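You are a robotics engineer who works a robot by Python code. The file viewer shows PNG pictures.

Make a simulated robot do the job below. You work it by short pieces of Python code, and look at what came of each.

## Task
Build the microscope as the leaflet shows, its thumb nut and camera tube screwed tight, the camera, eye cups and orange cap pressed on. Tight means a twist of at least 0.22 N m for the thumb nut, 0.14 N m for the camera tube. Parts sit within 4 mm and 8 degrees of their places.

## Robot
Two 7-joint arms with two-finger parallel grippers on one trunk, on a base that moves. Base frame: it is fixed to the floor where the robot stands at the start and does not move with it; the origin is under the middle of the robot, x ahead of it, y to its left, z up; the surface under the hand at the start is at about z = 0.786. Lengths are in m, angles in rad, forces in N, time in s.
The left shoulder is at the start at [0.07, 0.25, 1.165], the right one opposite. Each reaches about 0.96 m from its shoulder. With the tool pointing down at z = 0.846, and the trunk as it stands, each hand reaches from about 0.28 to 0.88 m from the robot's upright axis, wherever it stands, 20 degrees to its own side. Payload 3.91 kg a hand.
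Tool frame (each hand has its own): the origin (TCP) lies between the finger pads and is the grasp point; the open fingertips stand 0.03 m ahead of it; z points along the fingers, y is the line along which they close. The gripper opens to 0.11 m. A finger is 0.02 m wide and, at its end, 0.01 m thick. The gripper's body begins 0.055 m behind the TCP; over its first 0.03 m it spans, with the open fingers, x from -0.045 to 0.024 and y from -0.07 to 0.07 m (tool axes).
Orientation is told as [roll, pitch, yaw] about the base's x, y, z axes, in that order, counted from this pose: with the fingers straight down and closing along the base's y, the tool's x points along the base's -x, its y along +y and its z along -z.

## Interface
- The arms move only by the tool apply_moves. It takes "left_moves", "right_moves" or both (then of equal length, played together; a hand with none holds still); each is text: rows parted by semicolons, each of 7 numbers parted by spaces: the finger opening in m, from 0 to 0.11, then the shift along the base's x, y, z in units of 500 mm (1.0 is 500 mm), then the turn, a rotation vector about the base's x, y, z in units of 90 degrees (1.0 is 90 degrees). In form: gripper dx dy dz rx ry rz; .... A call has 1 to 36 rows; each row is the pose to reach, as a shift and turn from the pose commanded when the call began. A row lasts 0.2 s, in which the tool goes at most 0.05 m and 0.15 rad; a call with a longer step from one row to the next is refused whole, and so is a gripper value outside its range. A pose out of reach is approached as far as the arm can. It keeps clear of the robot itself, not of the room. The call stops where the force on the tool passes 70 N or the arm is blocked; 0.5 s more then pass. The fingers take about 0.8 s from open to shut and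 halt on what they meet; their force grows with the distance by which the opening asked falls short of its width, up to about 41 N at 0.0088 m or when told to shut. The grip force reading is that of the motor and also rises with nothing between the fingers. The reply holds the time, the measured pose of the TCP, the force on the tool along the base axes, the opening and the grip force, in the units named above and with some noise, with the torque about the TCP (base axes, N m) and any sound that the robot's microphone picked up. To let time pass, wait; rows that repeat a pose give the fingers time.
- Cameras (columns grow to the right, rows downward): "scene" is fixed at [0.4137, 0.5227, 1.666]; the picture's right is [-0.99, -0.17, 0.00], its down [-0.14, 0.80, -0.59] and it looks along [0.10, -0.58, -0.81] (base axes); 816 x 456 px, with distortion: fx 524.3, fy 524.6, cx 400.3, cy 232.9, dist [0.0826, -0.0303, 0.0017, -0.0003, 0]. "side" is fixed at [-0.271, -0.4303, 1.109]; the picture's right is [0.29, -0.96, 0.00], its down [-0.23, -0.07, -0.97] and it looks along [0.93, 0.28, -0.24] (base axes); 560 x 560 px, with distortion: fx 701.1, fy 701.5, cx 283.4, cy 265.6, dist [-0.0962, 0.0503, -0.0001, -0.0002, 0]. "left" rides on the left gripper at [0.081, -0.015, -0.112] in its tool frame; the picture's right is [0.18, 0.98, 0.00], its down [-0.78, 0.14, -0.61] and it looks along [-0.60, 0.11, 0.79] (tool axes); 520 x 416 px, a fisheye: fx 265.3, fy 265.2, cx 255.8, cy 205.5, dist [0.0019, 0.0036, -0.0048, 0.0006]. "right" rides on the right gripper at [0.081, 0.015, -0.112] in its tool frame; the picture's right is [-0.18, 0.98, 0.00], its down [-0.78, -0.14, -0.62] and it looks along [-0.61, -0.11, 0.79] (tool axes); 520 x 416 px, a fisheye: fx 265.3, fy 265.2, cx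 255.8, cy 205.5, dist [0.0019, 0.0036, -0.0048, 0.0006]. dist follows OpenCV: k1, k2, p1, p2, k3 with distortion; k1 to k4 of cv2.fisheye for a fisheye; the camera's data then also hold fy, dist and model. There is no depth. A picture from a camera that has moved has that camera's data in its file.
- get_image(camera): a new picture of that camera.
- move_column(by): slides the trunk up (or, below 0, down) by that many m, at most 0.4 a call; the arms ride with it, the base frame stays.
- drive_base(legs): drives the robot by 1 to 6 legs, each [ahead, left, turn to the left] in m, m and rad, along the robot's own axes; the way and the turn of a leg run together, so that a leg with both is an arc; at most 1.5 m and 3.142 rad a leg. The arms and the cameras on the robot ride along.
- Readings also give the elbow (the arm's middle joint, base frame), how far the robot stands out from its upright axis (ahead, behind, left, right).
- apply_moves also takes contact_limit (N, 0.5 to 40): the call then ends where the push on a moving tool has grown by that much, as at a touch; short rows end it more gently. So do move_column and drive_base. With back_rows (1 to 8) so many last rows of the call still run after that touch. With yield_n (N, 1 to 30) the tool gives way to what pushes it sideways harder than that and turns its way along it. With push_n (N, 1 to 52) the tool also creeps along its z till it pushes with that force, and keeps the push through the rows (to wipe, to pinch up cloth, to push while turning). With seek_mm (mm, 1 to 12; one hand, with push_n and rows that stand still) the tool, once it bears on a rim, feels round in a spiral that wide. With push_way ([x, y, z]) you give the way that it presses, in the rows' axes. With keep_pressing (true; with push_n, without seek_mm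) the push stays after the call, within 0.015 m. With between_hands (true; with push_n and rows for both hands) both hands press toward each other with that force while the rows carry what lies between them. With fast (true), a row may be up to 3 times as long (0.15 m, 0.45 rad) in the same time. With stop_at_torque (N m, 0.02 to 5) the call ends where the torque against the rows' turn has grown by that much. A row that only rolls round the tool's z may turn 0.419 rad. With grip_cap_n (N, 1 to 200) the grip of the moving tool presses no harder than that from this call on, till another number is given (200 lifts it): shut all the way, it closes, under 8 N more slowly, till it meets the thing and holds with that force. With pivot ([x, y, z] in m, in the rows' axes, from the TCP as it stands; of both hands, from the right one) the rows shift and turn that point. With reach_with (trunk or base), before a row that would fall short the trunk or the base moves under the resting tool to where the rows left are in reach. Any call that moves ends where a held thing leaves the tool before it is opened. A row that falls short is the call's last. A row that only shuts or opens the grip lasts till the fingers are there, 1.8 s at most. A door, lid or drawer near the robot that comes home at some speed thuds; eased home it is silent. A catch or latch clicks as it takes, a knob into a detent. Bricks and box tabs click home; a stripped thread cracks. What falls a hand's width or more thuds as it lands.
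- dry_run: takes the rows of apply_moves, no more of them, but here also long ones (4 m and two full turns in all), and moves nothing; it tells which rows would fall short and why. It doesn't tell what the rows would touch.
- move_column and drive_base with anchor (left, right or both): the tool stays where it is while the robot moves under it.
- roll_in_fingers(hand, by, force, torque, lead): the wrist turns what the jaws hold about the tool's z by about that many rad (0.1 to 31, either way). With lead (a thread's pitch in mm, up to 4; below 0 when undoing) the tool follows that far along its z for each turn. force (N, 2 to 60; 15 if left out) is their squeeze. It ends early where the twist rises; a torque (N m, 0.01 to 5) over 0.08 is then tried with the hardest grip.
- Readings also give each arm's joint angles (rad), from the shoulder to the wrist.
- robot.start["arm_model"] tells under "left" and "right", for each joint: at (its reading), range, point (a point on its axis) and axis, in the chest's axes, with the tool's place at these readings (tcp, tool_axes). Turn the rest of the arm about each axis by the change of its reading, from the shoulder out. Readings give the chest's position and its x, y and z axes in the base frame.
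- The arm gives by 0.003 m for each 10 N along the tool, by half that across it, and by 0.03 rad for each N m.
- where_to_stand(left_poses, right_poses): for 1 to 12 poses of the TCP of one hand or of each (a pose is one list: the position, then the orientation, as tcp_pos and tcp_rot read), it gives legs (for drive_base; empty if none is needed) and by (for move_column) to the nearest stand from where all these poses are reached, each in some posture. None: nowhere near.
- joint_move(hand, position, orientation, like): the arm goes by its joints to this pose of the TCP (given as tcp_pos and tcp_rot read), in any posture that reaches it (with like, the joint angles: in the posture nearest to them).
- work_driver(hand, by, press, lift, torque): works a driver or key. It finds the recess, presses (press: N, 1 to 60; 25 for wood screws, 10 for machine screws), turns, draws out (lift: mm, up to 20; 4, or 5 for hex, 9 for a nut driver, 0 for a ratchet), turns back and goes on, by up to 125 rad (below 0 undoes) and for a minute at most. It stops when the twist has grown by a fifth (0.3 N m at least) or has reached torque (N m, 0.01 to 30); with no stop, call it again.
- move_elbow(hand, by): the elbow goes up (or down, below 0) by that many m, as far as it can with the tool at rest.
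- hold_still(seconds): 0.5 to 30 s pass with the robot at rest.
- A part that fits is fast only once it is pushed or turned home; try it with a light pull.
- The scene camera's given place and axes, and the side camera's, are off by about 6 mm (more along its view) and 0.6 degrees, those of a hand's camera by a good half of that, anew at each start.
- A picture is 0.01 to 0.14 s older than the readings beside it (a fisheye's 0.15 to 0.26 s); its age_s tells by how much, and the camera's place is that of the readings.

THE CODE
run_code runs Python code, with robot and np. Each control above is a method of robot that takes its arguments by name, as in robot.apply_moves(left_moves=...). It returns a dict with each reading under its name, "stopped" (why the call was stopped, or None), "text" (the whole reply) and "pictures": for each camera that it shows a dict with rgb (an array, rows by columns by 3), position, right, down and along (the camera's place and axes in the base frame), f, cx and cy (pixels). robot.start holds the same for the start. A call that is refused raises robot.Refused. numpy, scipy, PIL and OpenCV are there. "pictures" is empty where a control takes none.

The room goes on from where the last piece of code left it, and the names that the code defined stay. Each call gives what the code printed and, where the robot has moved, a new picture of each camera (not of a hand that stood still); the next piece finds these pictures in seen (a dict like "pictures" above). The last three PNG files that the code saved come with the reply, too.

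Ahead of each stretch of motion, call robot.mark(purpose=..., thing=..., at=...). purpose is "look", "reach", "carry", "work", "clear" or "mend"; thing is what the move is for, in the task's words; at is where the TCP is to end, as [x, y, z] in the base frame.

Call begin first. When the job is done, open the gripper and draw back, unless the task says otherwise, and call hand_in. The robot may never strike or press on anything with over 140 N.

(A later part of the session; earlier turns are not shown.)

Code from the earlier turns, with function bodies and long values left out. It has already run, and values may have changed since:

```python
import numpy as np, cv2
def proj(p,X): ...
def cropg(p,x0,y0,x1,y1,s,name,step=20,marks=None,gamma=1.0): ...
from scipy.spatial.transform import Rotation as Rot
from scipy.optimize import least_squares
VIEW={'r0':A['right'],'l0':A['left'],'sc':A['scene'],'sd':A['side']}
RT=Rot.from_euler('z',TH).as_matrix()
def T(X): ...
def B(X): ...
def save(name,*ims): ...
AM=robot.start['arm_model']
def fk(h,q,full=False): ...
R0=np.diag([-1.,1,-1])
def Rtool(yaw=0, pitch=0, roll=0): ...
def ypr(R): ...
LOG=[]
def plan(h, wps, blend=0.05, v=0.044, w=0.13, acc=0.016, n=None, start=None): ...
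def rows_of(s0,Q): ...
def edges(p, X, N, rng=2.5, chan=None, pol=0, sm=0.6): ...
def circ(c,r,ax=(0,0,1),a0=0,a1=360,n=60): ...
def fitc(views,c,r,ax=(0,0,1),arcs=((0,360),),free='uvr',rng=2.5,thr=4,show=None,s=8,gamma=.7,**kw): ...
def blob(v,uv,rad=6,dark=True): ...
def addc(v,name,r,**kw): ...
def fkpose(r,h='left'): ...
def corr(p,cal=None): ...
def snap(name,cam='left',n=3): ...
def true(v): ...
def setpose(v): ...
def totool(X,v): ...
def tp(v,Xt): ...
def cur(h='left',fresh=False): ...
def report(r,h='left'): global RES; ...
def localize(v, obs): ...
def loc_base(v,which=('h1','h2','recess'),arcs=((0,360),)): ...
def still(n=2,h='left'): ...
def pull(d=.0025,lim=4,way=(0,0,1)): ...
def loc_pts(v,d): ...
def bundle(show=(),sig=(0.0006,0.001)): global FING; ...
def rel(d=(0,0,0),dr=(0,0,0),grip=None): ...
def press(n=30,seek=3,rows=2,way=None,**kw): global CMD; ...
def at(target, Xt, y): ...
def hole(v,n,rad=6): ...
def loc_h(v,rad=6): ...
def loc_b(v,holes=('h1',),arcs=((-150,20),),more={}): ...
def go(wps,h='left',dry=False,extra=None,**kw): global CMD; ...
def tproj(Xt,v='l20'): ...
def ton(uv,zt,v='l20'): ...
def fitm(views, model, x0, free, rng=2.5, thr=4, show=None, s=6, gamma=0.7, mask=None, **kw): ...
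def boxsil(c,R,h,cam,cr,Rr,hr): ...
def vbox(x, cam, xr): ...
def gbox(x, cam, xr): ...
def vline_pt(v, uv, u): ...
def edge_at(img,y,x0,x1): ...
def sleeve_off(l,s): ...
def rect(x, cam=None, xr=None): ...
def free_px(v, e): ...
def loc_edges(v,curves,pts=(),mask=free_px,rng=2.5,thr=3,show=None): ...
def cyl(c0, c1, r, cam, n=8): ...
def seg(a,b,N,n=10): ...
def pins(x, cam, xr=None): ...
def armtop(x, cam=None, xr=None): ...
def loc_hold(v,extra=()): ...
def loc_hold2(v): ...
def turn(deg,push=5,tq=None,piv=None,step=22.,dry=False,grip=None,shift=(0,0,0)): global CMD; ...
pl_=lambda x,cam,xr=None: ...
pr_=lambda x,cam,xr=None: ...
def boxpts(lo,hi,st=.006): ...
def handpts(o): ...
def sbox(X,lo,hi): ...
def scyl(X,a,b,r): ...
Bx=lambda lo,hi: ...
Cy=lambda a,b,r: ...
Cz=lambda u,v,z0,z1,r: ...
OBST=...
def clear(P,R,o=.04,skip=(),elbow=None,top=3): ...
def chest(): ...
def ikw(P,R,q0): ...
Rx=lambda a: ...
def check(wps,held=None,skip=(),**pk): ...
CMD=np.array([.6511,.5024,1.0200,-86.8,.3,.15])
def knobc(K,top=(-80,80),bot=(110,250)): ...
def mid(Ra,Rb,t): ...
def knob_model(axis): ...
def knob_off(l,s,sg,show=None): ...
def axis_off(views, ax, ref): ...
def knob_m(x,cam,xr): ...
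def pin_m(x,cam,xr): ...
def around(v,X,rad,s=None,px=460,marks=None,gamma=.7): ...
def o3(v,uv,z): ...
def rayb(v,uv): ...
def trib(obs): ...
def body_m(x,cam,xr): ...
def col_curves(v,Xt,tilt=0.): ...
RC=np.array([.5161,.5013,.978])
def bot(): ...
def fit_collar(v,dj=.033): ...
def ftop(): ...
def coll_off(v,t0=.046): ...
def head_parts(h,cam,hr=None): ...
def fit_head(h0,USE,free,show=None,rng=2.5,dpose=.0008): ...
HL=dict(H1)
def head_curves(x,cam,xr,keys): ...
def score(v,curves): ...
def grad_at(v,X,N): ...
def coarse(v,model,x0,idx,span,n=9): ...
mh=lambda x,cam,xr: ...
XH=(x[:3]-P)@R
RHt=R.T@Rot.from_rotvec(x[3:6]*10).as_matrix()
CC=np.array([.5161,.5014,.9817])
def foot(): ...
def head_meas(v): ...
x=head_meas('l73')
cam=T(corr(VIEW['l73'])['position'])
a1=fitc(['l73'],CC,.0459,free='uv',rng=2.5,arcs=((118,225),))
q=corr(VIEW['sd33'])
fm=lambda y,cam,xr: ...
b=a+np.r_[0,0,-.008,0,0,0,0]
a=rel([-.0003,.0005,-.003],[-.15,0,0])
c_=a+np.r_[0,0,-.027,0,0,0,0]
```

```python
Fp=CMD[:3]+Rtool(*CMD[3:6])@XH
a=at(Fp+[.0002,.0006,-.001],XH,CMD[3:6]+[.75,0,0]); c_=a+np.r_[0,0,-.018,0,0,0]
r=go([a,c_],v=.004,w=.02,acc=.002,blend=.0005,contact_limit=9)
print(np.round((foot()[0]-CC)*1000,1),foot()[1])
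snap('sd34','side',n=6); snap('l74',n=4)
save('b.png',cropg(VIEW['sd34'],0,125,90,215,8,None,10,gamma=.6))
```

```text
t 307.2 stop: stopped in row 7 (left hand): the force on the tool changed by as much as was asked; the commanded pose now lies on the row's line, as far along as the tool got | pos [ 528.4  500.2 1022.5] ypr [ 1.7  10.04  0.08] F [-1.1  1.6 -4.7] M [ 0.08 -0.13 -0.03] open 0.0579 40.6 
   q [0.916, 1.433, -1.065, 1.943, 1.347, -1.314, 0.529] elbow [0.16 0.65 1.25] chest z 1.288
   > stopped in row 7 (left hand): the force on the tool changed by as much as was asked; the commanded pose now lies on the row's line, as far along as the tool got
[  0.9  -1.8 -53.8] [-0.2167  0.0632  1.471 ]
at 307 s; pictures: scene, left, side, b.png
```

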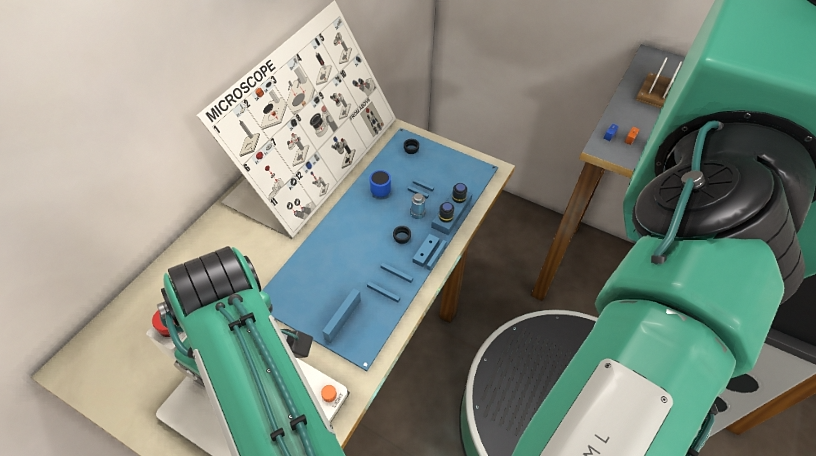

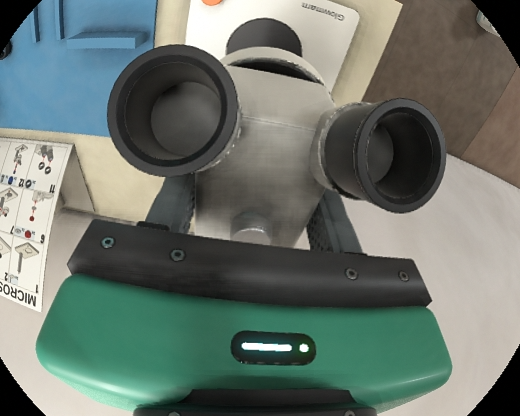

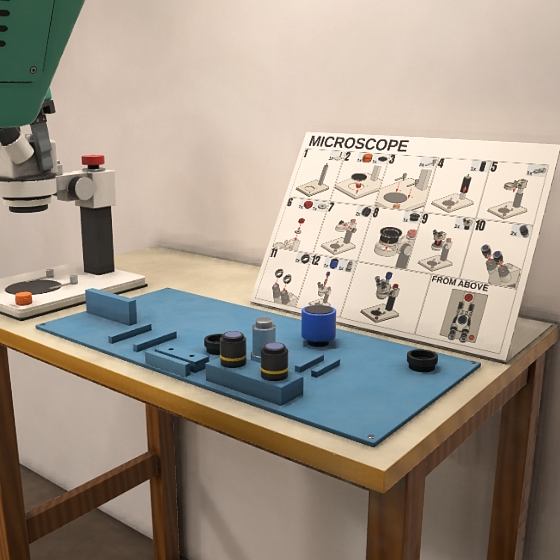

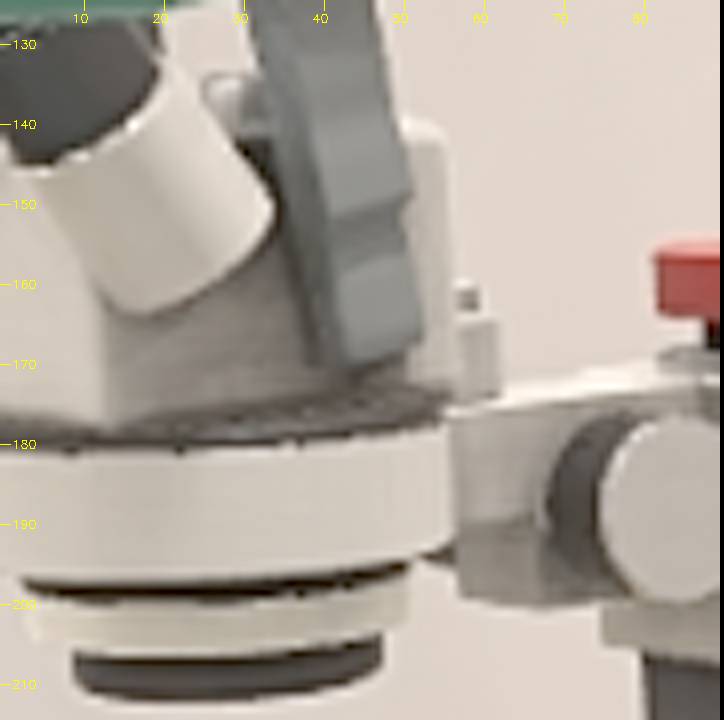

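```python
d=robot.dry_run(left_moves='0 0 0 0.02 0 0 0'); print({k:(v if k!='pictures' else 0) for k,v in d.items()})
last=None
for r_ in LOG:
    if 'left_joint angles' not in r_: continue
    q=np.array(r_['left_joint angles'])
    if last is None or np.abs(q-last).max()>.2:
        print('%.0f'%r_['time'],np.round(q,2),'tcp',np.round(T(r_['left_tcp_pos']),2),'el',np.round(T(r_['left_elbow']),2),'cz %.2f'%r_['chest position'][2]); last=q
```

```text
{'stopped': None, 'text': 'every row is in reach', 'every row is in reach': '', 'pictures': 0}
2 [ 1.24  0.73 -0.91  1.64  1.33 -2.01  0.77] tcp [0.65 0.3  1.04] el [0.39 0.52 1.08] cz 1.16
6 [ 1.3   0.06 -1.59  1.78  1.3  -1.59  0.14] tcp [ 0.46 -0.1   0.87] el [0.48 0.26 1.06] cz 1.17
12 [ 1.25  1.44 -1.48  2.14  1.41 -1.4  -0.87] tcp [0.46 0.43 0.88] el [0.16 0.65 1.14] cz 1.16
28 [ 1.17  0.83 -1.45  2.15  1.25 -1.57  1.56] tcp [0.48 0.19 0.86] el [0.36 0.54 1.06] cz 1.17
34 [ 1.11  1.37 -1.4   1.83  1.4  -1.32  0.73] tcp [0.52 0.5  0.84] el [0.18 0.65 1.13] cz 1.17
41 [ 1.13  0.62 -1.51  2.12  1.17 -1.59  1.47] tcp [0.46 0.11 0.83] el [0.4  0.48 1.03] cz 1.17
46 [ 1.12  1.28 -1.31  1.63  1.44 -1.41  0.33] tcp [0.57 0.53 0.87] el [0.22 0.64 1.12] cz 1.17
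54 [ 1.12  0.53 -1.5   2.09  1.15 -1.61  1.52] tcp [0.45 0.07 0.83] el [0.42 0.44 1.02] cz 1.17
58 [ 1.1   1.21 -1.33  1.73  1.38 -1.4   0.5 ] tcp [0.57 0.47 0.85] el [0.24 0.63 1.1 ] cz 1.17
74 [ 0.9   0.5  -1.43  1.87  0.45 -0.8   0.68] tcp [ 0.59 -0.03  0.93] el [0.38 0.44 1.07] cz 1.29
82 [ 0.94  1.46 -1.09  1.95  0.9  -0.71  0.75] tcp [0.64 0.51 1.1 ] el [0.15 0.65 1.26] cz 1.29
91 [ 0.67  1.28 -1.19  1.74  0.33 -0.47  1.16] tcp [0.64 0.5  0.91] el [0.18 0.64 1.19] cz 1.29
96 [ 0.95  0.76 -1.27  1.48  1.13 -1.38  0.69] tcp [0.64 0.3  0.85] el [0.35 0.52 1.12] cz 1.29
102 [ 1.17  1.09 -1.13  1.48  1.38 -1.62  0.34] tcp [0.64 0.5  1.05] el [0.28 0.61 1.22] cz 1.29
113 [ 0.95  0.16 -1.44  1.48  0.96 -1.53  1.51] tcp [ 0.55 -0.05  0.84] el [0.42 0.3  1.06] cz 1.29
120 [ 1.25  1.07 -1.15  1.45  1.4  -1.68  0.33] tcp [0.65 0.5  1.08] el [0.3  0.6  1.23] cz 1.29
130 [ 0.96  0.03 -1.45  1.41  0.95 -1.55  2.2 ] tcp [ 0.53 -0.1   0.85] el [0.43 0.25 1.06] cz 1.29
138 [ 1.18  1.07 -1.13  1.44  1.37 -1.64  1.19] tcp [0.65 0.5  1.04] el [0.29 0.6  1.21] cz 1.29
143 [ 1.18  1.07 -1.18  1.45  1.37 -1.59 -2.78] tcp [0.65 0.5  1.03] el [0.29 0.6  1.21] cz 1.29
148 [ 0.98  1.01 -0.87  1.44  1.25 -1.7   2.43] tcp [0.65 0.5  1.02] el [0.29 0.59 1.17] cz 1.29
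209 [ 0.92  0.98 -0.77  1.44  1.2  -1.73 -2.67] tcp [0.65 0.5  1.02] el [0.29 0.59 1.16] cz 1.29
232 [ 0.83  0.92 -0.61  1.44  1.1  -1.81 -1.28] tcp [0.65 0.5  1.02] el [0.29 0.57 1.13] cz 1.29
238 [ 0.47 -0.03 -1.42  1.69 -0.25 -1.58  1.28] tcp [ 0.45 -0.16  0.85] el [0.28 0.23 0.93] cz 1.29
244 [ 0.04  0.43 -0.28  1.97 -0.82 -1.35 -0.62] tcp [0.59 0.42 0.97] el [0.13 0.42 0.92] cz 1.29
255 [ 0.39 -0.11 -1.17  1.55 -0.34 -1.46  1.09] tcp [ 0.52 -0.16  0.85] el [0.25 0.19 0.92] cz 1.29
263 [ 0.24  0.53  0.63  1.23  1.6  -1.64  0.43] tcp [0.58 0.58 0.96] el [0.19 0.47 0.96] cz 1.29
275 [ 1.    0.42 -1.33  1.57  1.05 -1.55  0.17] tcp [0.61 0.09 0.88] el [0.42 0.4  1.09] cz 1.29
282 [ 1.09  1.39 -1.14  1.9   1.46 -1.55  0.48] tcp [0.52 0.5  1.05] el [0.18 0.65 1.25] cz 1.29
295 [ 1.    0.67 -1.3   1.68  0.97 -1.41  0.97] tcp [0.64 0.2  0.9 ] el [0.37 0.5  1.11] cz 1.29
301 [ 1.02  1.45 -1.02  1.96  1.42 -1.44  0.49] tcp [0.53 0.5  1.08] el [0.15 0.65 1.26] cz 1.29
at 307 s; pictures: scene, side
```

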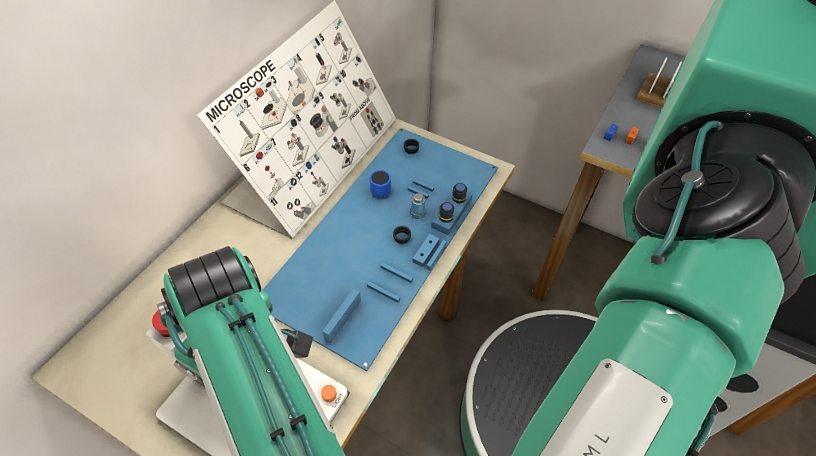

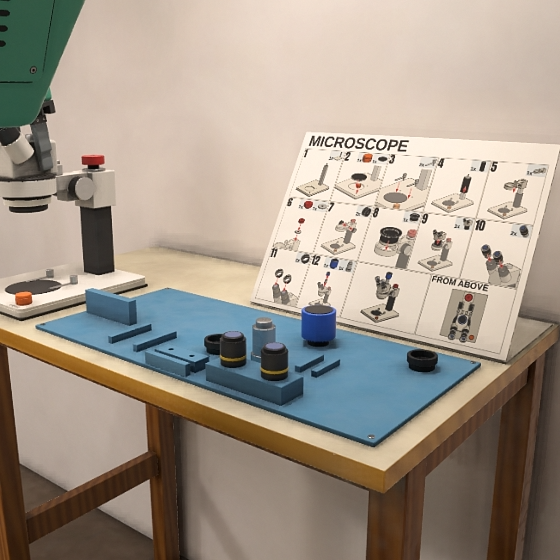

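```python
LO,HI=np.array(AM['left']['range']).T
def track(q,poses,cz=None,thr=.25,kn=.0,qrest=None):
    c,C=chest(); c=np.array(c); out=[]
    if cz is not None: c[2]=cz
    q=np.array(q,float)
    for x in poses:
        P=C.T@(x[:3]-c); R=C.T@Rtool(*x[3:6])
        for it in range(8):
            p,r,pts,axs=fk('left',q,True); e=np.r_[P-p,0.3*Rot.from_matrix(R@r.T).as_rotvec()]
            J=np.vstack([np.cross(axs,p-pts).T,0.3*axs.T]); Ji=J.T@np.linalg.inv(J@J.T+1e-5*np.eye(6))
            m=np.minimum(q-LO,HI-q); g=-np.sign(q-(LO+HI)/2)*np.maximum(0,thr-m)*.5
            if qrest is not None: g=g+kn*(qrest-q)
            dq=Ji@e+(np.eye(7)-Ji@J)@g*(it<4); dq*=min(1,.2/(np.abs(dq).max()+1e-9)); q=np.clip(q+dq,LO,HI)
        p,r,pts,axs=fk('left',q,True); out.append((q.copy(),c+pts@C.T,np.linalg.norm(P-p)))
    return out
def st(t):
    r_=min((r for r in LOG if 'left_joint angles' in r),key=lambda r:abs(r['time']-t)); return np.array(r_['left_joint angles']),r_
def pose_of(r_): 
    global RES
    k=RES; RES=r_; c=cur('left',True); RES=k; return c
def test(t0,t1,wp,bl,**kw):
    q0,r0=st(t0); q1,r1=st(t1); s0,Q=plan('left',wp+[pose_of(r1)],start=pose_of(r0),blend=bl,v=.02)
    o=track(q0,Q,**kw); print(t0,t1,'pred',np.round(o[-1][0],2),np.round(o[-1][1][3],2),'real',q1.round(2),np.round(T(r1['left_elbow']),2))
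for kw in (dict(),dict(thr=.5)):
    test(297.1,301.4,[[.628,.21,1.03,0,10,0],[.565,.34,1.14,0,10,0],[.527,.503,1.14,0,10,0]],.08,**kw)
    test(291.3,295.4,[[.517,.504,1.068,0,2.6,0],[.631,.225,1.04,0,10,0],[.636,.205,.97,0,10,0]],.05,**kw)
    test(276.8,281.7,[[.606,.082,1.01,-52,0,0],[.52,.22,1.09,-30,0,0],[.517,.502,1.10,0,0,0]],.06,**kw)
    test(269.2,274.8,[[.5516,.596,.975,89,-47,-70],[.525,.585,1.09,55,-18,-52],[.54,.33,1.08,0,0,-18],[.604,.085,1.0,-52,0,0]],.07,**kw)
    test(257,262.7,[[.5156,-.1554,.9278,-5,42,0],[.5,.2,1.08,2.2,36.6,-26.6],[.53,.56,1.1,40.4,.7,-65.7],[.5812,.6194,.9726,89,-47.2,-70]],.07,**kw)
```

```text
Traceback (most recent call last):
  File "code141", line 25, in <module>
    test(297.1,301.4,[[.628,.21,1.03,0,10,0],[.565,.34,1.14,0,10,0],[.527,.503,1.14,0,10,0]],.08,**kw)
    ~~~~^^^^^^^^^^^^^^^^^^^^^^^^^^^^^^^^^^^^^^^^^^^^^^^^^^^^^^^^^^^^^^^^^^^^^^^^^^^^^^^^^^^^^^^^^^^^^^
  File "code141", line 22, in test
    q0,r0=st(t0); q1,r1=st(t1); s0,Q=plan('left',wp+[pose_of(r1)],start=pose_of(r0),blend=bl,v=.02)
                                                     ~~~~~~~^^^^
  File "code141", line 20, in pose_of
    k=RES; RES=r_; c=cur('left',True); RES=k; return c
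                     ~~~^^^^^^^^^^^^^
  File "code20", line 25, in cur
    LAST[h]=robot.get_image(camera=h)['pictures'][h]; P,R=tcp_of(LAST[h],h); P2,R2=pose_of(RES,h)
                                                                                   ~~~~~~~^^^^^^^
TypeError: pose_of() takes 1 positional argument but 2 were given
at 307 s; pictures: none, as the robot has not moved
```

```python
import linecache
RES=LOG[-1]
def pose_of(r,h='left'):
    P=np.array(r[h+'_tcp_pos'],float); R=Rot.from_euler('xyz',r[h+'_tcp_rot']).as_matrix()@R0
    return P,R
RES=LOG[-1]; print(RES['time'],cur('left',True),CMD)
def p6(r_): P,R=pose_of(r_); return np.r_[T(P),ypr(RT.T@R)]
def tst(t0,t1,wp,bl,**kw):
    q0,r0=st(t0); q1,r1=st(t1); s0,Q=plan('left',wp+[p6(r1)],start=p6(r0),blend=bl,v=.02)
    o=track(q0,Q,**kw); print(t0,t1,'pred',np.round(o[-1][0],2),np.round(o[-1][1][3],2),'real',q1.round(2),np.round(T(r1['left_elbow']),2))
for kw in (dict(),dict(thr=.5)):
    tst(297.1,301.4,[[.628,.21,1.03,0,10,0],[.565,.34,1.14,0,10,0],[.527,.503,1.14,0,10,0]],.08,**kw)
    tst(291.3,295.4,[[.517,.504,1.068,0,2.6,0],[.631,.225,1.04,0,10,0],[.636,.205,.97,0,10,0]],.05,**kw)
    tst(276.8,281.7,[[.606,.082,1.01,-52,0,0],[.52,.22,1.09,-30,0,0],[.517,.502,1.10,0,0,0]],.06,**kw)
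    tst(269.2,274.8,[[.5516,.596,.975,89,-47,-70],[.525,.585,1.09,55,-18,-52],[.54,.33,1.08,0,0,-18],[.604,.085,1.0,-52,0,0]],.07,**kw)
    tst(257,262.7,[[.5156,-.1554,.9278,-5,42,0],[.5,.2,1.08,2.2,36.6,-26.6],[.53,.56,1.1,40.4,.7,-65.7],[.5812,.6194,.9726,89,-47.2,-70]],.07,**kw)
```

```text
307.2 [ 0.5284  0.5002  1.0225  1.7023 10.0391  0.0791] [ 0.5274  0.5032  1.0225  1.4815  9.7559 -0.1054]
297.1 301.4 pred [ 1.06  1.44 -1.07  1.95  1.42 -1.44  0.49] [0.16 0.65 1.26] real [ 1.02  1.45 -1.02  1.96  1.42 -1.44  0.49] [0.15 0.65 1.26]
291.3 295.4 pred [ 1.    0.65 -1.31  1.66  0.97 -1.41  0.96] [0.37 0.49 1.11] real [ 1.    0.67 -1.3   1.68  0.97 -1.41  0.97] [0.37 0.5  1.11]
276.8 281.7 pred [ 1.11  1.38 -1.17  1.89  1.46 -1.55  0.48] [0.18 0.65 1.25] real [ 1.09  1.39 -1.14  1.9   1.46 -1.55  0.48] [0.18 0.65 1.25]
269.2 274.8 pred [ 0.99  0.4  -1.32  1.54  1.04 -1.56  0.15] [0.41 0.4  1.09] real [ 1.    0.42 -1.33  1.57  1.05 -1.55  0.17] [0.42 0.4  1.09]
257 262.7 pred [ 0.28  0.5   0.67  1.22  1.54 -1.68  0.42] [0.2  0.46 0.96] real [ 0.24  0.53  0.63  1.23  1.6  -1.64  0.43] [0.19 0.47 0.96]
297.1 301.4 pred [ 1.49  1.46 -1.53  1.95  1.46 -1.38  0.5 ] [0.16 0.66 1.28] real [ 1.02  1.45 -1.02  1.96  1.42 -1.44  0.49] [0.15 0.65 1.26]
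291.3 295.4 pred [ 1.13  0.67 -1.49  1.66  1.05 -1.32  1.02] [0.39 0.5  1.15] real [ 1.    0.67 -1.3   1.68  0.97 -1.41  0.97] [0.37 0.5  1.11]
276.8 281.7 pred [ 1.65  1.39 -1.78  1.89  1.53 -1.44  0.49] [0.18 0.65 1.29] real [ 1.09  1.39 -1.14  1.9   1.46 -1.55  0.48] [0.18 0.65 1.25]
269.2 274.8 pred [ 1.22  0.42 -1.64  1.54  1.24 -1.35  0.24] [0.44 0.41 1.16] real [ 1.    0.42 -1.33  1.57  1.05 -1.55  0.17] [0.42 0.4  1.09]
257 262.7 pred [ 0.05  1.08 -0.13  1.22  2.53 -1.1   0.13] [0.12 0.61 1.1 ] real [ 0.24  0.53  0.63  1.23  1.6  -1.64  0.43] [0.19 0.47 0.96]
at 307 s; pictures: none, as the robot has not moved
```

```python
ep=np.array([.457,-.022,.825])
for v,p in VIEW.items():
    if p['cam']=='left':
        q=corr(p); c=T(q['position']); out=[]
        for X in ([.457,.008,.83],[.517,.086,.8],[.52,.014,.82],[.62,.003,.81],[.625,-.146,.8]):
            uv=proj(q,B(np.array(X)))[0]; d=np.linalg.norm(c-X); out.append('(%d,%d)%.2f'%(*uv,d) if 5<uv[0]<515 and 5<uv[1]<225 and d<.27 else '-')
        if any(o!='-' for o in out): print(v,np.round(c,2),out)
cropg(VIEW['sd33'],195,295,345,395,9,'a.png',10,gamma=.6)
cropg(VIEW['l62'],0,15,200,195,6,'b.png',10,gamma=.6)
```

```text
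l2 [ 0.44 -0.03  0.98] ['-', '-', '(398,5)0.18', '(484,76)0.25', '-']
l8 [0.41 0.16 0.97] ['(16,45)0.21', '(110,136)0.22', '(25,123)0.24', '-', '-']
l9 [0.41 0.16 0.93] ['-', '(78,155)0.19', '-', '-', '-']
l10 [0.41 0.16 0.94] ['-', '(83,156)0.19', '-', '-', '-']
l14 [0.38 0.1  0.94] ['(75,165)0.16', '-', '-', '-', '-']
l15 [0.38 0.1  0.94] ['(75,167)0.16', '-', '-', '-', '-']
l19 [0.38 0.06 0.94] ['(130,178)0.15', '-', '-', '-', '-']
l23 [0.49 0.06 0.94] ['-', '-', '-', '(351,30)0.20', '-']
l24 [0.51 0.03 0.91] ['-', '-', '-', '(380,35)0.15', '(203,80)0.24']
l33 [ 0.47 -0.08  0.96] ['(420,86)0.15', '(419,188)0.23', '(361,171)0.17', '-', '(104,195)0.23']
l34 [ 0.47 -0.08  0.93] ['(441,95)0.14', '(430,203)0.22', '(372,188)0.15', '-', '(90,211)0.21']
l39 [ 0.49 -0.17  0.96] ['-', '-', '-', '-', '(118,166)0.21']
l40 [ 0.49 -0.17  0.93] ['-', '-', '-', '-', '(103,183)0.19']
l48 [ 0.31 -0.15  0.88] ['(478,205)0.22', '-', '-', '-', '-']
l55 [ 0.39 -0.16  0.88] ['-', '-', '(482,190)0.23', '-', '(263,170)0.25']
l56 [ 0.38 -0.16  0.85] ['-', '-', '-', '-', '(259,202)0.25']
l61 [0.55 0.14 1.  ] ['(39,90)0.23', '(165,50)0.21', '(104,128)0.22', '(190,203)0.24', '-']
l62 [0.55 0.14 0.96] ['(12,104)0.21', '(150,54)0.18', '(83,146)0.19', '-', '-']
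l72 [0.54 0.19 0.98] ['-', '-', '-', '(24,88)0.26', '-']
at 307 s; pictures: a.png, b.png
```

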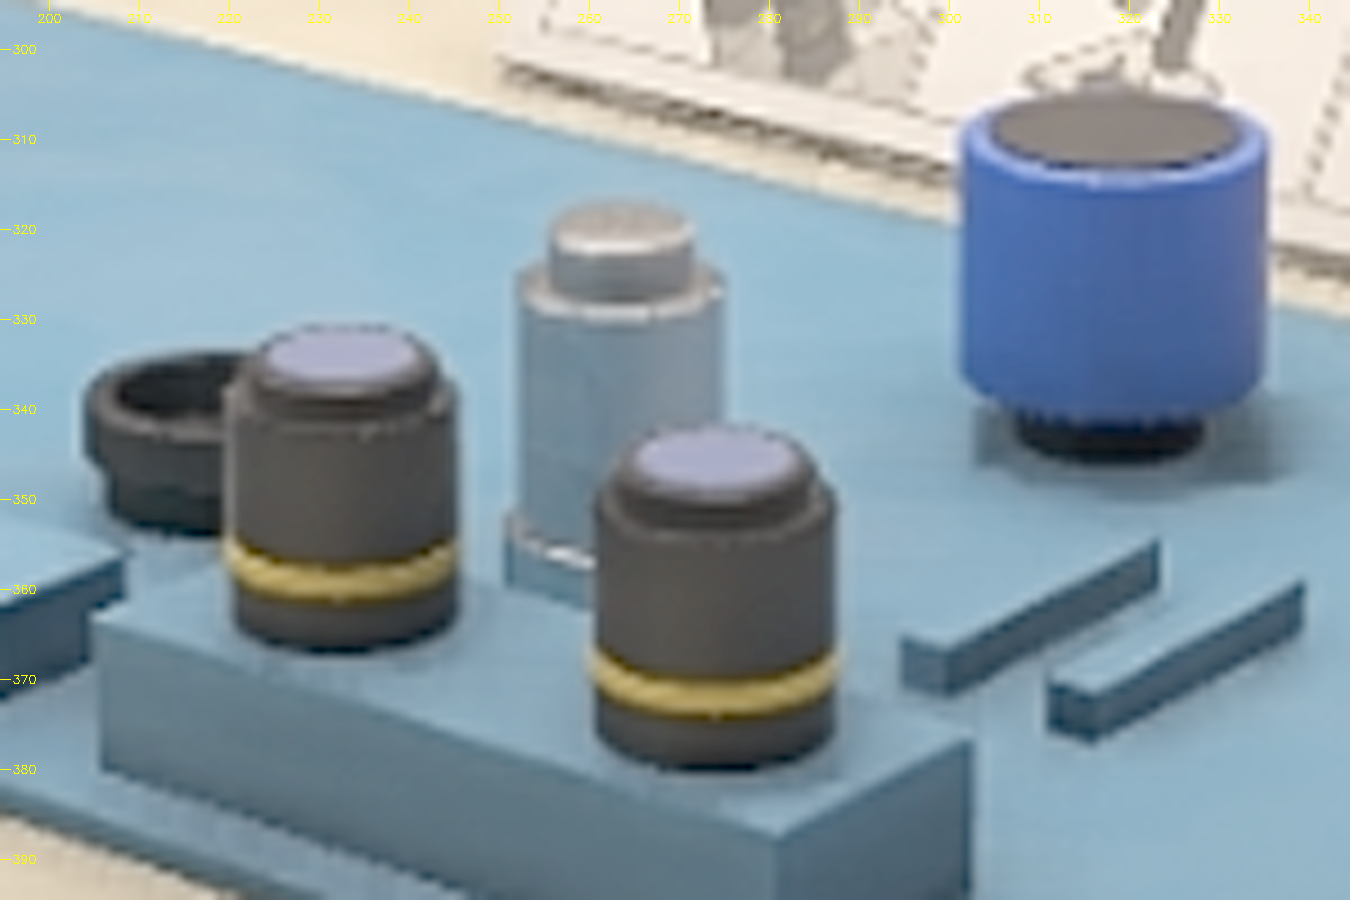

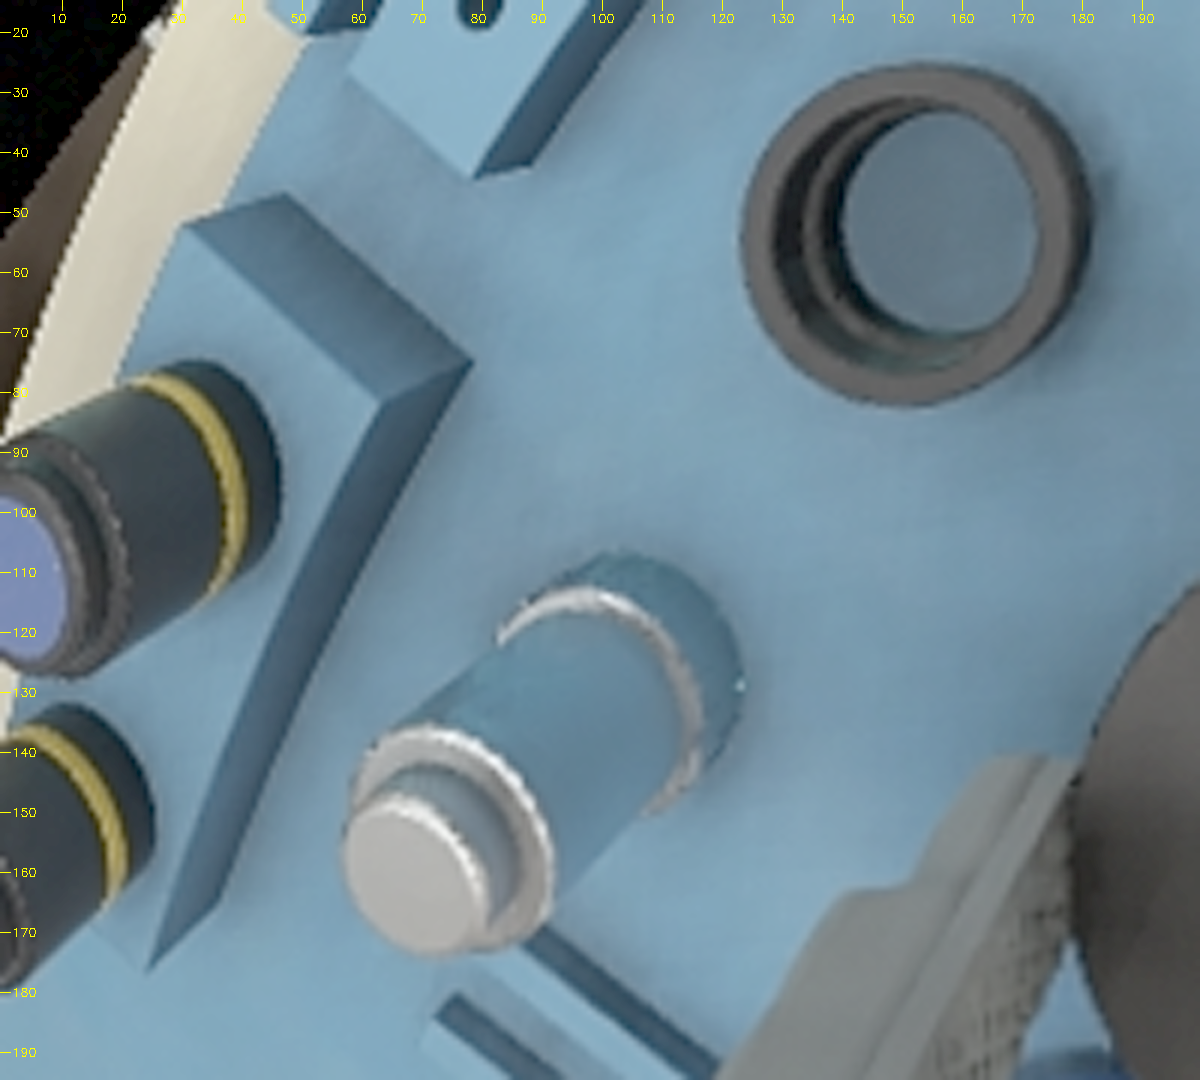

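```python
def facing(c,ax,cam):
    ax=np.array(ax,float); d=cam-c; e1=np.array([1.,0,0])-ax*ax[0]; e1/=np.linalg.norm(e1); e2=np.cross(ax,e1); return np.degrees(np.arctan2(d@e2,d@e1))
def lathe(spec,h,cam,hr=None):
    # spec items: ('c',z,r) full circle, ('n',z,r) near arc, ('f',z,r) far arc, ('s',z0,z1,r) outline; names index h
    hr=hr or h; g=lambda k,h=h:h[k] if isinstance(k,str) else k
    ax=np.array([g('au')*10 if 'au' in h else 0,g('av')*10 if 'av' in h else 0,0.]); ax[2]=np.sqrt(1-ax@ax)
    O=np.array([h['u'],h['v'],h['z']]); out=[]
    axr=np.array([hr.get('au',0)*10,hr.get('av',0)*10,0.]); axr[2]=np.sqrt(1-axr@axr); a=facing(np.array([hr['u'],hr['v'],hr['z']]),axr,cam)
    for s in spec:
        if s[0]=='c': out.append(circ(O+ax*g(s[1]),g(s[2]),ax,n=36))
        elif s[0] in'nf':
            w=s[3] if len(s)>3 else 65; b=a+(180 if s[0]=='f' else 0); out.append(circ(O+ax*g(s[1]),g(s[2]),ax,b-w,b+w,18))
        else: out+=cyl(O+ax*g(s[1]),O+ax*g(s[2]),g(s[3]),cam,8)
    return out
def fit_lathe(h0,USE,free,rng=2.5,dpose=.0008,show=None,thr=4,px=400,gamma=.6,mask=None):
    h=dict(h0); vs=list(USE); D={v:np.zeros(3) for v in vs}; Q={v:corr(VIEW[v]) for v in vs}; C={v:T(Q[v]['position']) for v in vs}
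    for it in range(4):
        hr=dict(h); E={v:[edges(VIEW[v],X+D[v],N,rng=rng if it<2 else min(rng,1.5)) for X,N in lathe(USE[v],h,C[v])] for v in vs}
        def raw(y):
            g=dict(h); g.update(zip(free,y)); d=y[len(free):].reshape(-1,3); r=[]
            for v,dv in zip(vs,d): r+=[(((proj(Q[v],B(X+dv))-e)*n).sum(1))[(gg>thr)&(mask(v,e) if mask else True)] for (X,N),(e,n,gg) in zip(lathe(USE[v],g,C[v],hr),E[v])]
            return np.concatenate(r),d
        def res(y):
            r,d=raw(y); r=r/.4; return np.r_[np.sign(r)*np.sqrt(np.log1p(r*r)),d.ravel()/dpose]
        o=least_squares(res,np.r_[[h[k] for k in free],np.concatenate([D[v] for v in vs])]+1e-8,x_scale=1e-3)
        h.update(zip(free,o.x)); D=dict(zip(vs,o.x[len(free):].reshape(-1,3)))
    r,_=raw(o.x); print({k:round(h[k]*1000,2) for k in free},'n',len(r),'med %.2f'%np.median(abs(r)),{v:np.round(D[v]*1000,1).tolist() for v in vs} if dpose>1e-5 else '')
    if show:
        ims=[]
        for v in vs:
            uv=np.vstack([proj(Q[v],B(X+D[v])) for X,N in lathe(USE[v],h,C[v])]); lo=np.maximum((uv.min(0)-8).astype(int),0); hi=np.minimum((uv.max(0)+9).astype(int),VIEW[v]['rgb'].shape[1::-1])
            ims.append(cropg(VIEW[v],*lo,*hi,px/(hi-lo).max(),None,10,marks=[uv],gamma=gamma))
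        save(show,*ims[:4])
    return h
E0=dict(u=.4572,v=.0077,z=.807,rb=.015,zs=.029,zt=.0348,rl=.0097,rt=.0125)
SP=[('n',0,'rb'),('s',.011,.026,'rb'),('c','zt','rl'),('f','zt','rt',50)]
E2=fit_lathe(E0,{v:SP for v in('l61','l14','l33','sd33','l19','l34','l8')},['u','v','z','rb','zt','rl','rt'],rng=3,show='a.png')
E0.update(E2); E0.update(u=.4577,v=-.052)
E1=fit_lathe(E0,{v:SP for v in('l61','l33','l34','sd33')},['u','v','z'],rng=3,show='b.png')
```

```text
{'u': 457.24, 'v': 7.78, 'z': 806.6, 'rb': 14.75, 'zt': 34.89, 'rl': 9.45, 'rt': 11.53} n 550 med 0.10 {'l61': [0.4, -0.6, 0.3], 'l14': [0.1, -0.3, -0.4], 'l33': [0.0, 0.6, 0.3], 'sd33': [-0.4, 0.2, 0.5], 'l19': [-0.1, -0.1, -0.9], 'l34': [0.1, 0.5, 0.1], 'l8': [-0.1, -0.4, 0.2]}
{'u': 457.47, 'v': -51.72, 'z': 805.69} n 293 med 0.20 {'l61': [0.0, -1.3, 1.1], 'l33': [-0.5, 0.6, -1.7], 'l34': [-0.1, 0.4, -0.2], 'sd33': [0.5, 0.3, 0.7]}
at 307 s; pictures: a.png, b.png
```

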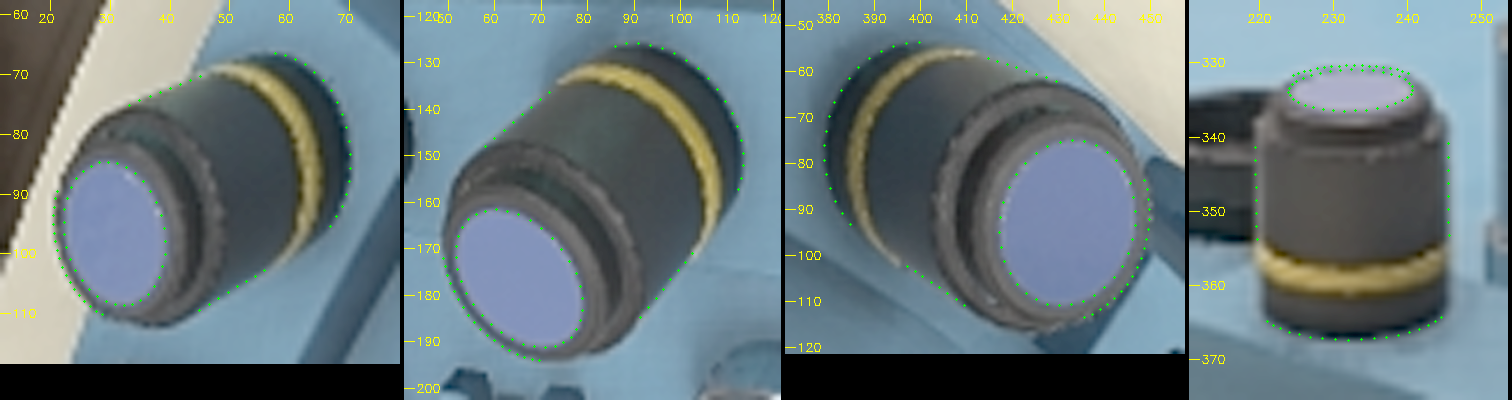

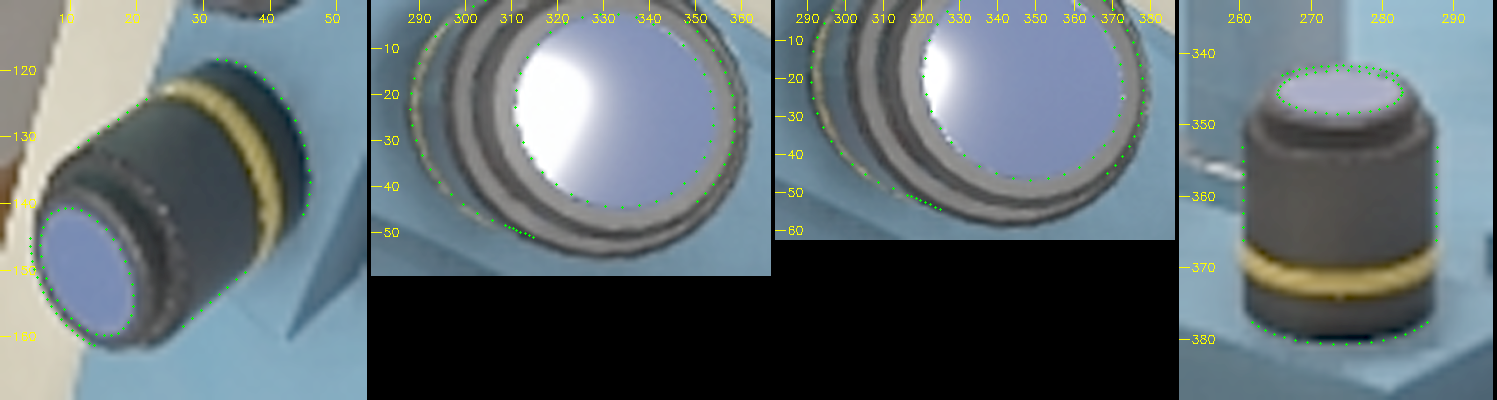

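```python
HO=np.array([.5163,.5012,.9275]); HR=Rot.from_euler('z',1.2,degrees=True).as_matrix()
ta=np.array([-np.sin(np.radians(35)),0,np.cos(np.radians(35))])
def set_head(HO,HR):
    global MO,TA
    TA=HR@ta; MO={k:HO+HR@[HL['tu'],s*HL['tv'],HL['tz']] for s,k in((-1,'R'),(1,'L'))}
    OBST['head']=Bx(HO+[-.041,-.031,.054],HO+[.041,.031,.1095]); OBST['foot']=Cz(HO[0],HO[1],HO[2],HO[2]+.055,.03); OBST['port']=Cy(HO+[.016,0,.109],HO+[.016,0,.120],.0095)
    for k in 'RL': OBST['t'+k]=Cy(MO[k],MO[k]-TA*.056,.017)
set_head(HO,HR); print(MO,TA)
def armclear(pts,skip=()):
    out=[]; S,E,W=pts[1],pts[3],pts[5]
    t=np.linspace(0,1,14)[:,None]
    for n,f in OBST.items():
        if n in skip: continue
        out+=[(f(S+t*(E-S)).min()-.06,'upper',n),(f(E[None])[0]-.075,'elbow',n),(f(E+t*(W-E)).min()-.052,'fore',n)]
    return sorted((round(d*1000),a,b) for d,a,b in out)[:2]
def check2(wps,held=None,skip=(),cz=None,q0=None,start=None,op=None,quiet=False,**pk):
    s0,Q=plan('left',wps,start=CMD if start is None else start,**pk); q=np.array(RES['left_joint angles']) if q0 is None else q0
    F=np.vstack([s0,Q]); F=np.vstack([a+(b-a)*np.linspace(0,1,3)[1:,None] for a,b in zip(F,F[1:])])
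    o=track(q,F,cz=cz); worst=[]; mm=(9,0); em=0; dq=0
    for i,(x,(q_,pts,e)) in enumerate(zip(F,o)):
        R=Rtool(*x[3:6]); m=np.minimum(q_-LO,HI-q_); mm=min(mm,(m.min(),m.argmin()+1)); em=max(em,e); dq=max(dq,np.abs(q_-q).max()); q=q_
        o_=(op or RES['left_opening']) if x[6]<.02 else x[6]
        worst+=[a+(i//2,) for a in clear(x[:3],R,o_,skip=skip,top=2)+armclear(pts)]
        if held is not None: worst+=[(round(f(x[:3]+held@R.T).min()*1000),'held',n,i//2) for n,f in OBST.items() if n not in skip]
    best={}
    for w in sorted(worst): best.setdefault(w[1:3],w)
    arm=min(w for w in worst if w[1] in('upper','elbow','fore'))
    print(len(Q),'rows, margin %.2f j%d err %.1f dq %.2f'%(*mm,em*1000,dq*2),'ARM',arm,'' if quiet else list(best.values())[:6],'q',np.round(q,1),'elbow',np.round(pts[3],2))
    return q,Q[-1,:6]
EP={1:np.array([.4575,-.0519,.8063]),2:np.array([.4572,.0078,.8063])}
sav=dict(OBST)
for k in 'RL': OBST['e'+k]=Cy(MO[k],MO[k]+TA*.046,.018)
for cz in (1.288,1.36,1.41):
    print('--- trunk',cz)
    s=CMD+np.r_[0,0,cz-1.288,0,0,0]; q=np.array(RES['left_joint angles'])
    def fetch(P,y,s,q,zt=1.16):
        return check2([np.r_[s[:2],max(s[2],zt),s[3:]],np.r_[P[0],.25,zt-.02,y],np.r_[P[:2],P[2]+.14,y],np.r_[P,y]],cz=cz,q0=q,start=s,quiet=True,blend=[.03,.1,.07])
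    def bring(P,y,s,q,zt=1.16):
        ax=-Rtool(*y)[:,2]; return check2([np.r_[s[:2],s[2]+.14,s[3:]],np.r_[P[0]-.02,.27,zt-.02,y],np.r_[P+ax*.06,y],np.r_[P,y]],cz=cz,q0=q,start=s,quiet=True,blend=[.07,.1,.03])
    for P,y,Tg,yt in ((EP[2]+[0,0,.034],[0,0,0],MO['L']+TA*.034,[1,35,0]),(EP[1]+[0,0,.034],[0,0,0],MO['R']+TA*.034,[1,35,0]),
                      ([.517,.086,.82],[0,0,0],MO['L']+TA*.062,[1,35,0]),([.625,-.146,.82],[0,0,0],MO['R']+TA*.062,[1,35,0]),
                      ([.52,.014,.835],[0,0,0],HO+[.016,0,.16],[0,0,0]),([.62,.003,.83],[0,0,0],HO+[.016,0,.2],[0,0,0])):
        q,s=fetch(np.array(P),y,s,q); q,s=bring(Tg,yt,s,q)
OBST.clear(); OBST.update(sav)
```

```text
{'R': array([0.4614, 0.4691, 1.0638]), 'L': array([0.4601, 0.531 , 1.0638])} [-0.5735 -0.012   0.8192]
--- trunk 1.288
21 rows, margin 0.20 j6 err 0.0 dq 0.13 ARM (-15, 'elbow', 'eR', 15)  q [ 1.   0.3 -1.6  1.8  1.  -1.5  1.5] elbow [0.42 0.37 1.08]
20 rows, margin 0.00 j4 err 65.6 dq 0.20 ARM (-16, 'elbow', 'eR', 5)  q [ 1.3  1.9 -1.5  2.3  1.2 -0.8  0.5] elbow [-0.01  0.64  1.32]
21 rows, margin 0.14 j4 err 0.0 dq 0.18 ARM (5, 'elbow', 'eR', 13)  q [ 1.   0.2 -1.7  1.7  1.  -1.5  1.6] elbow [0.44 0.31 1.08]
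19 rows, margin 0.00 j4 err 66.8 dq 0.20 ARM (9, 'elbow', 'eR', 6)  q [ 1.3  1.8 -1.5  2.4  1.1 -0.9  0.8] elbow [0.02 0.65 1.31]
18 rows, margin 0.11 j4 err 0.0 dq 0.19 ARM (-44, 'elbow', 'eR', 16)  q [ 1.1  0.5 -1.7  1.7  1.1 -1.3  1.3] elbow [0.41 0.43 1.11]
19 rows, margin 0.00 j4 err 81.7 dq 0.21 ARM (-44, 'elbow', 'eR', 0)  q [ 1.4  2.  -1.5  2.3  1.3 -0.9  0.5] elbow [-0.04  0.64  1.31]
24 rows, margin 0.19 j2 err 0.0 dq 0.16 ARM (56, 'elbow', 'eR', 13)  q [ 1.1 -0.2 -1.6  0.8  1.2 -1.3  1.1] elbow [0.44 0.16 1.12]
22 rows, margin 0.00 j4 err 82.9 dq 0.22 ARM (47, 'elbow', 'eR', 9)  q [ 1.5  1.9 -1.6  2.4  1.1 -1.   0.7] elbow [-0.01  0.65  1.29]
18 rows, margin 0.07 j4 err 0.0 dq 0.18 ARM (17, 'elbow', 'eR', 16)  q [ 1.2  0.3 -1.8  1.6  1.1 -1.3  1.4] elbow [0.45 0.36 1.13]
19 rows, margin 0.31 j6 err 0.0 dq 0.12 ARM (17, 'elbow', 'eR', 0)  q [ 1.5  1.4 -1.5  1.8  1.5 -1.6  0.5] elbow [0.19 0.65 1.28]
20 rows, margin 0.29 j6 err 0.0 dq 0.09 ARM (57, 'elbow', 'eR', 13)  q [ 1.2  0.2 -1.7  1.3  1.2 -1.3  1.2] elbow [0.46 0.32 1.13]
19 rows, margin 0.24 j6 err 0.0 dq 0.12 ARM (50, 'elbow', 'eR', 5)  q [ 1.5  1.4 -1.5  1.8  1.6 -1.7  0.5] elbow [0.19 0.65 1.29]
--- trunk 1.36
19 rows, margin 0.24 j6 err 0.0 dq 0.12 ARM (-4, 'elbow', 'eR', 13)  q [ 0.8  0.3 -1.5  1.7  0.8 -1.4  1.4] elbow [0.37 0.36 1.09]
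20 rows, margin 0.00 j4 err 57.7 dq 0.19 ARM (-4, 'elbow', 'eR', 4)  q [ 0.9  1.8 -1.4  2.2  0.9 -0.6  0.8] elbow [0.02 0.65 1.42]
21 rows, margin 0.13 j4 err 0.0 dq 0.20 ARM (5, 'elbow', 'eR', 13)  q [ 0.8  0.2 -1.6  1.5  0.8 -1.4  1.4] elbow [0.39 0.31 1.09]
19 rows, margin 0.00 j4 err 59.0 dq 0.20 ARM (4, 'elbow', 'eR', 6)  q [ 1.   1.8 -1.5  2.4  0.8 -0.8  1. ] elbow [0.05 0.66 1.39]
18 rows, margin 0.11 j4 err 0.0 dq 0.21 ARM (-9, 'elbow', 'eR', 15)  q [ 0.9  0.4 -1.6  1.6  0.9 -1.3  1.2] elbow [0.38 0.41 1.12]
19 rows, margin 0.00 j4 err 78.0 dq 0.20 ARM (-9, 'elbow', 'eR', 1)  q [ 1.   1.9 -1.4  2.3  1.  -0.6  0.7] elbow [-0.    0.64  1.42]
24 rows, margin 0.08 j2 err 0.0 dq 0.20 ARM (50, 'elbow', 'eR', 13)  q [ 1.  -0.3 -1.5  0.5  1.  -1.2  0.9] elbow [0.41 0.12 1.15]
22 rows, margin 0.00 j4 err 78.8 dq 0.23 ARM (37, 'elbow', 'eR', 8)  q [ 1.1  1.8 -1.5  2.4  0.9 -0.8  0.9] elbow [0.02 0.65 1.39]
18 rows, margin 0.08 j4 err 0.0 dq 0.22 ARM (27, 'elbow', 'eR', 15)  q [ 0.9  0.3 -1.6  1.5  1.  -1.3  1.3] elbow [0.41 0.35 1.13]
19 rows, margin 0.38 j6 err 0.0 dq 0.11 ARM (26, 'elbow', 'eR', 1)  q [ 1.2  1.3 -1.4  1.8  1.5 -1.4  0.5] elbow [0.19 0.65 1.32]
20 rows, margin 0.35 j6 err 0.0 dq 0.09 ARM (58, 'elbow', 'eR', 13)  q [ 1.   0.1 -1.6  1.1  1.1 -1.3  1.1] elbow [0.43 0.3  1.14]
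19 rows, margin 0.35 j6 err 0.0 dq 0.13 ARM (49, 'elbow', 'eR', 5)  q [ 1.3  1.4 -1.3  1.8  1.5 -1.5  0.5] elbow [0.19 0.65 1.33]
--- trunk 1.41
18 rows, margin 0.28 j4 err 0.0 dq 0.11 ARM (23, 'elbow', 'eR', 12)  q [ 0.7  0.3 -1.5  1.5  0.7 -1.4  1.3] elbow [0.35 0.35 1.12]
20 rows, margin 0.00 j4 err 33.8 dq 0.17 ARM (22, 'elbow', 'eR', 4)  q [ 0.8  1.8 -1.4  2.2  0.7 -0.5  1. ] elbow [0.05 0.65 1.45]
21 rows, margin 0.16 j4 err 0.0 dq 0.21 ARM (25, 'elbow', 'eR', 13)  q [ 0.7  0.1 -1.5  1.4  0.7 -1.4  1.3] elbow [0.36 0.3  1.11]
19 rows, margin 0.00 j4 err 35.2 dq 0.18 ARM (24, 'elbow', 'eR', 5)  q [ 0.8  1.7 -1.4  2.3  0.6 -0.7  1.1] elbow [0.07 0.66 1.43]
18 rows, margin 0.14 j4 err 0.0 dq 0.22 ARM (21, 'elbow', 'eR', 14)  q [ 0.8  0.4 -1.5  1.4  0.8 -1.3  1.1] elbow [0.35 0.39 1.14]
19 rows, margin 0.00 j4 err 54.1 dq 0.19 ARM (20, 'elbow', 'eR', 2)  q [ 0.8  1.8 -1.4  2.2  0.8 -0.5  0.9] elbow [0.03 0.65 1.48]
24 rows, margin 0.00 j2 err 117.5 dq 0.27 ARM (57, 'elbow', 'eR', 13)  q [ 0.9 -0.4 -1.4  0.   1.  -1.   0.6] elbow [0.39 0.09 1.2 ]
22 rows, margin 0.00 j1 err 1339.4 dq 2.05 ARM (87, 'fore', 'leaflet', 0)  q [ 3.  -0.4 -0.8  0.   1.6 -2.  -3. ] elbow [0.15 0.09 1.77]
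18 rows, margin 0.00 j1 err 1193.9 dq 0.34 ARM (436, 'upper', 'eR', 0)  q [ 3.  -0.4 -0.8  0.   1.5 -1.8 -3. ] elbow [0.15 0.09 1.77]
19 rows, margin 0.00 j1 err 1196.2 dq 0.24 ARM (436, 'upper', 'eR', 0)  q [ 3.  -0.4 -0.6  0.   1.6 -2.  -3. ] elbow [0.15 0.09 1.77]
20 rows, margin 0.00 j1 err 1212.9 dq 0.24 ARM (436, 'upper', 'eR', 0)  q [ 3.  -0.4 -0.5  0.   1.7 -2.  -3. ] elbow [0.14 0.09 1.77]
19 rows, margin 0.00 j1 err 1186.8 dq 0.20 ARM (436, 'upper', 'eR', 0)  q [ 3.  -0.4 -0.5  0.   1.6 -1.8 -3. ] elbow [0.14 0.09 1.77]
at 307 s; pictures: none, as the robot has not moved
```

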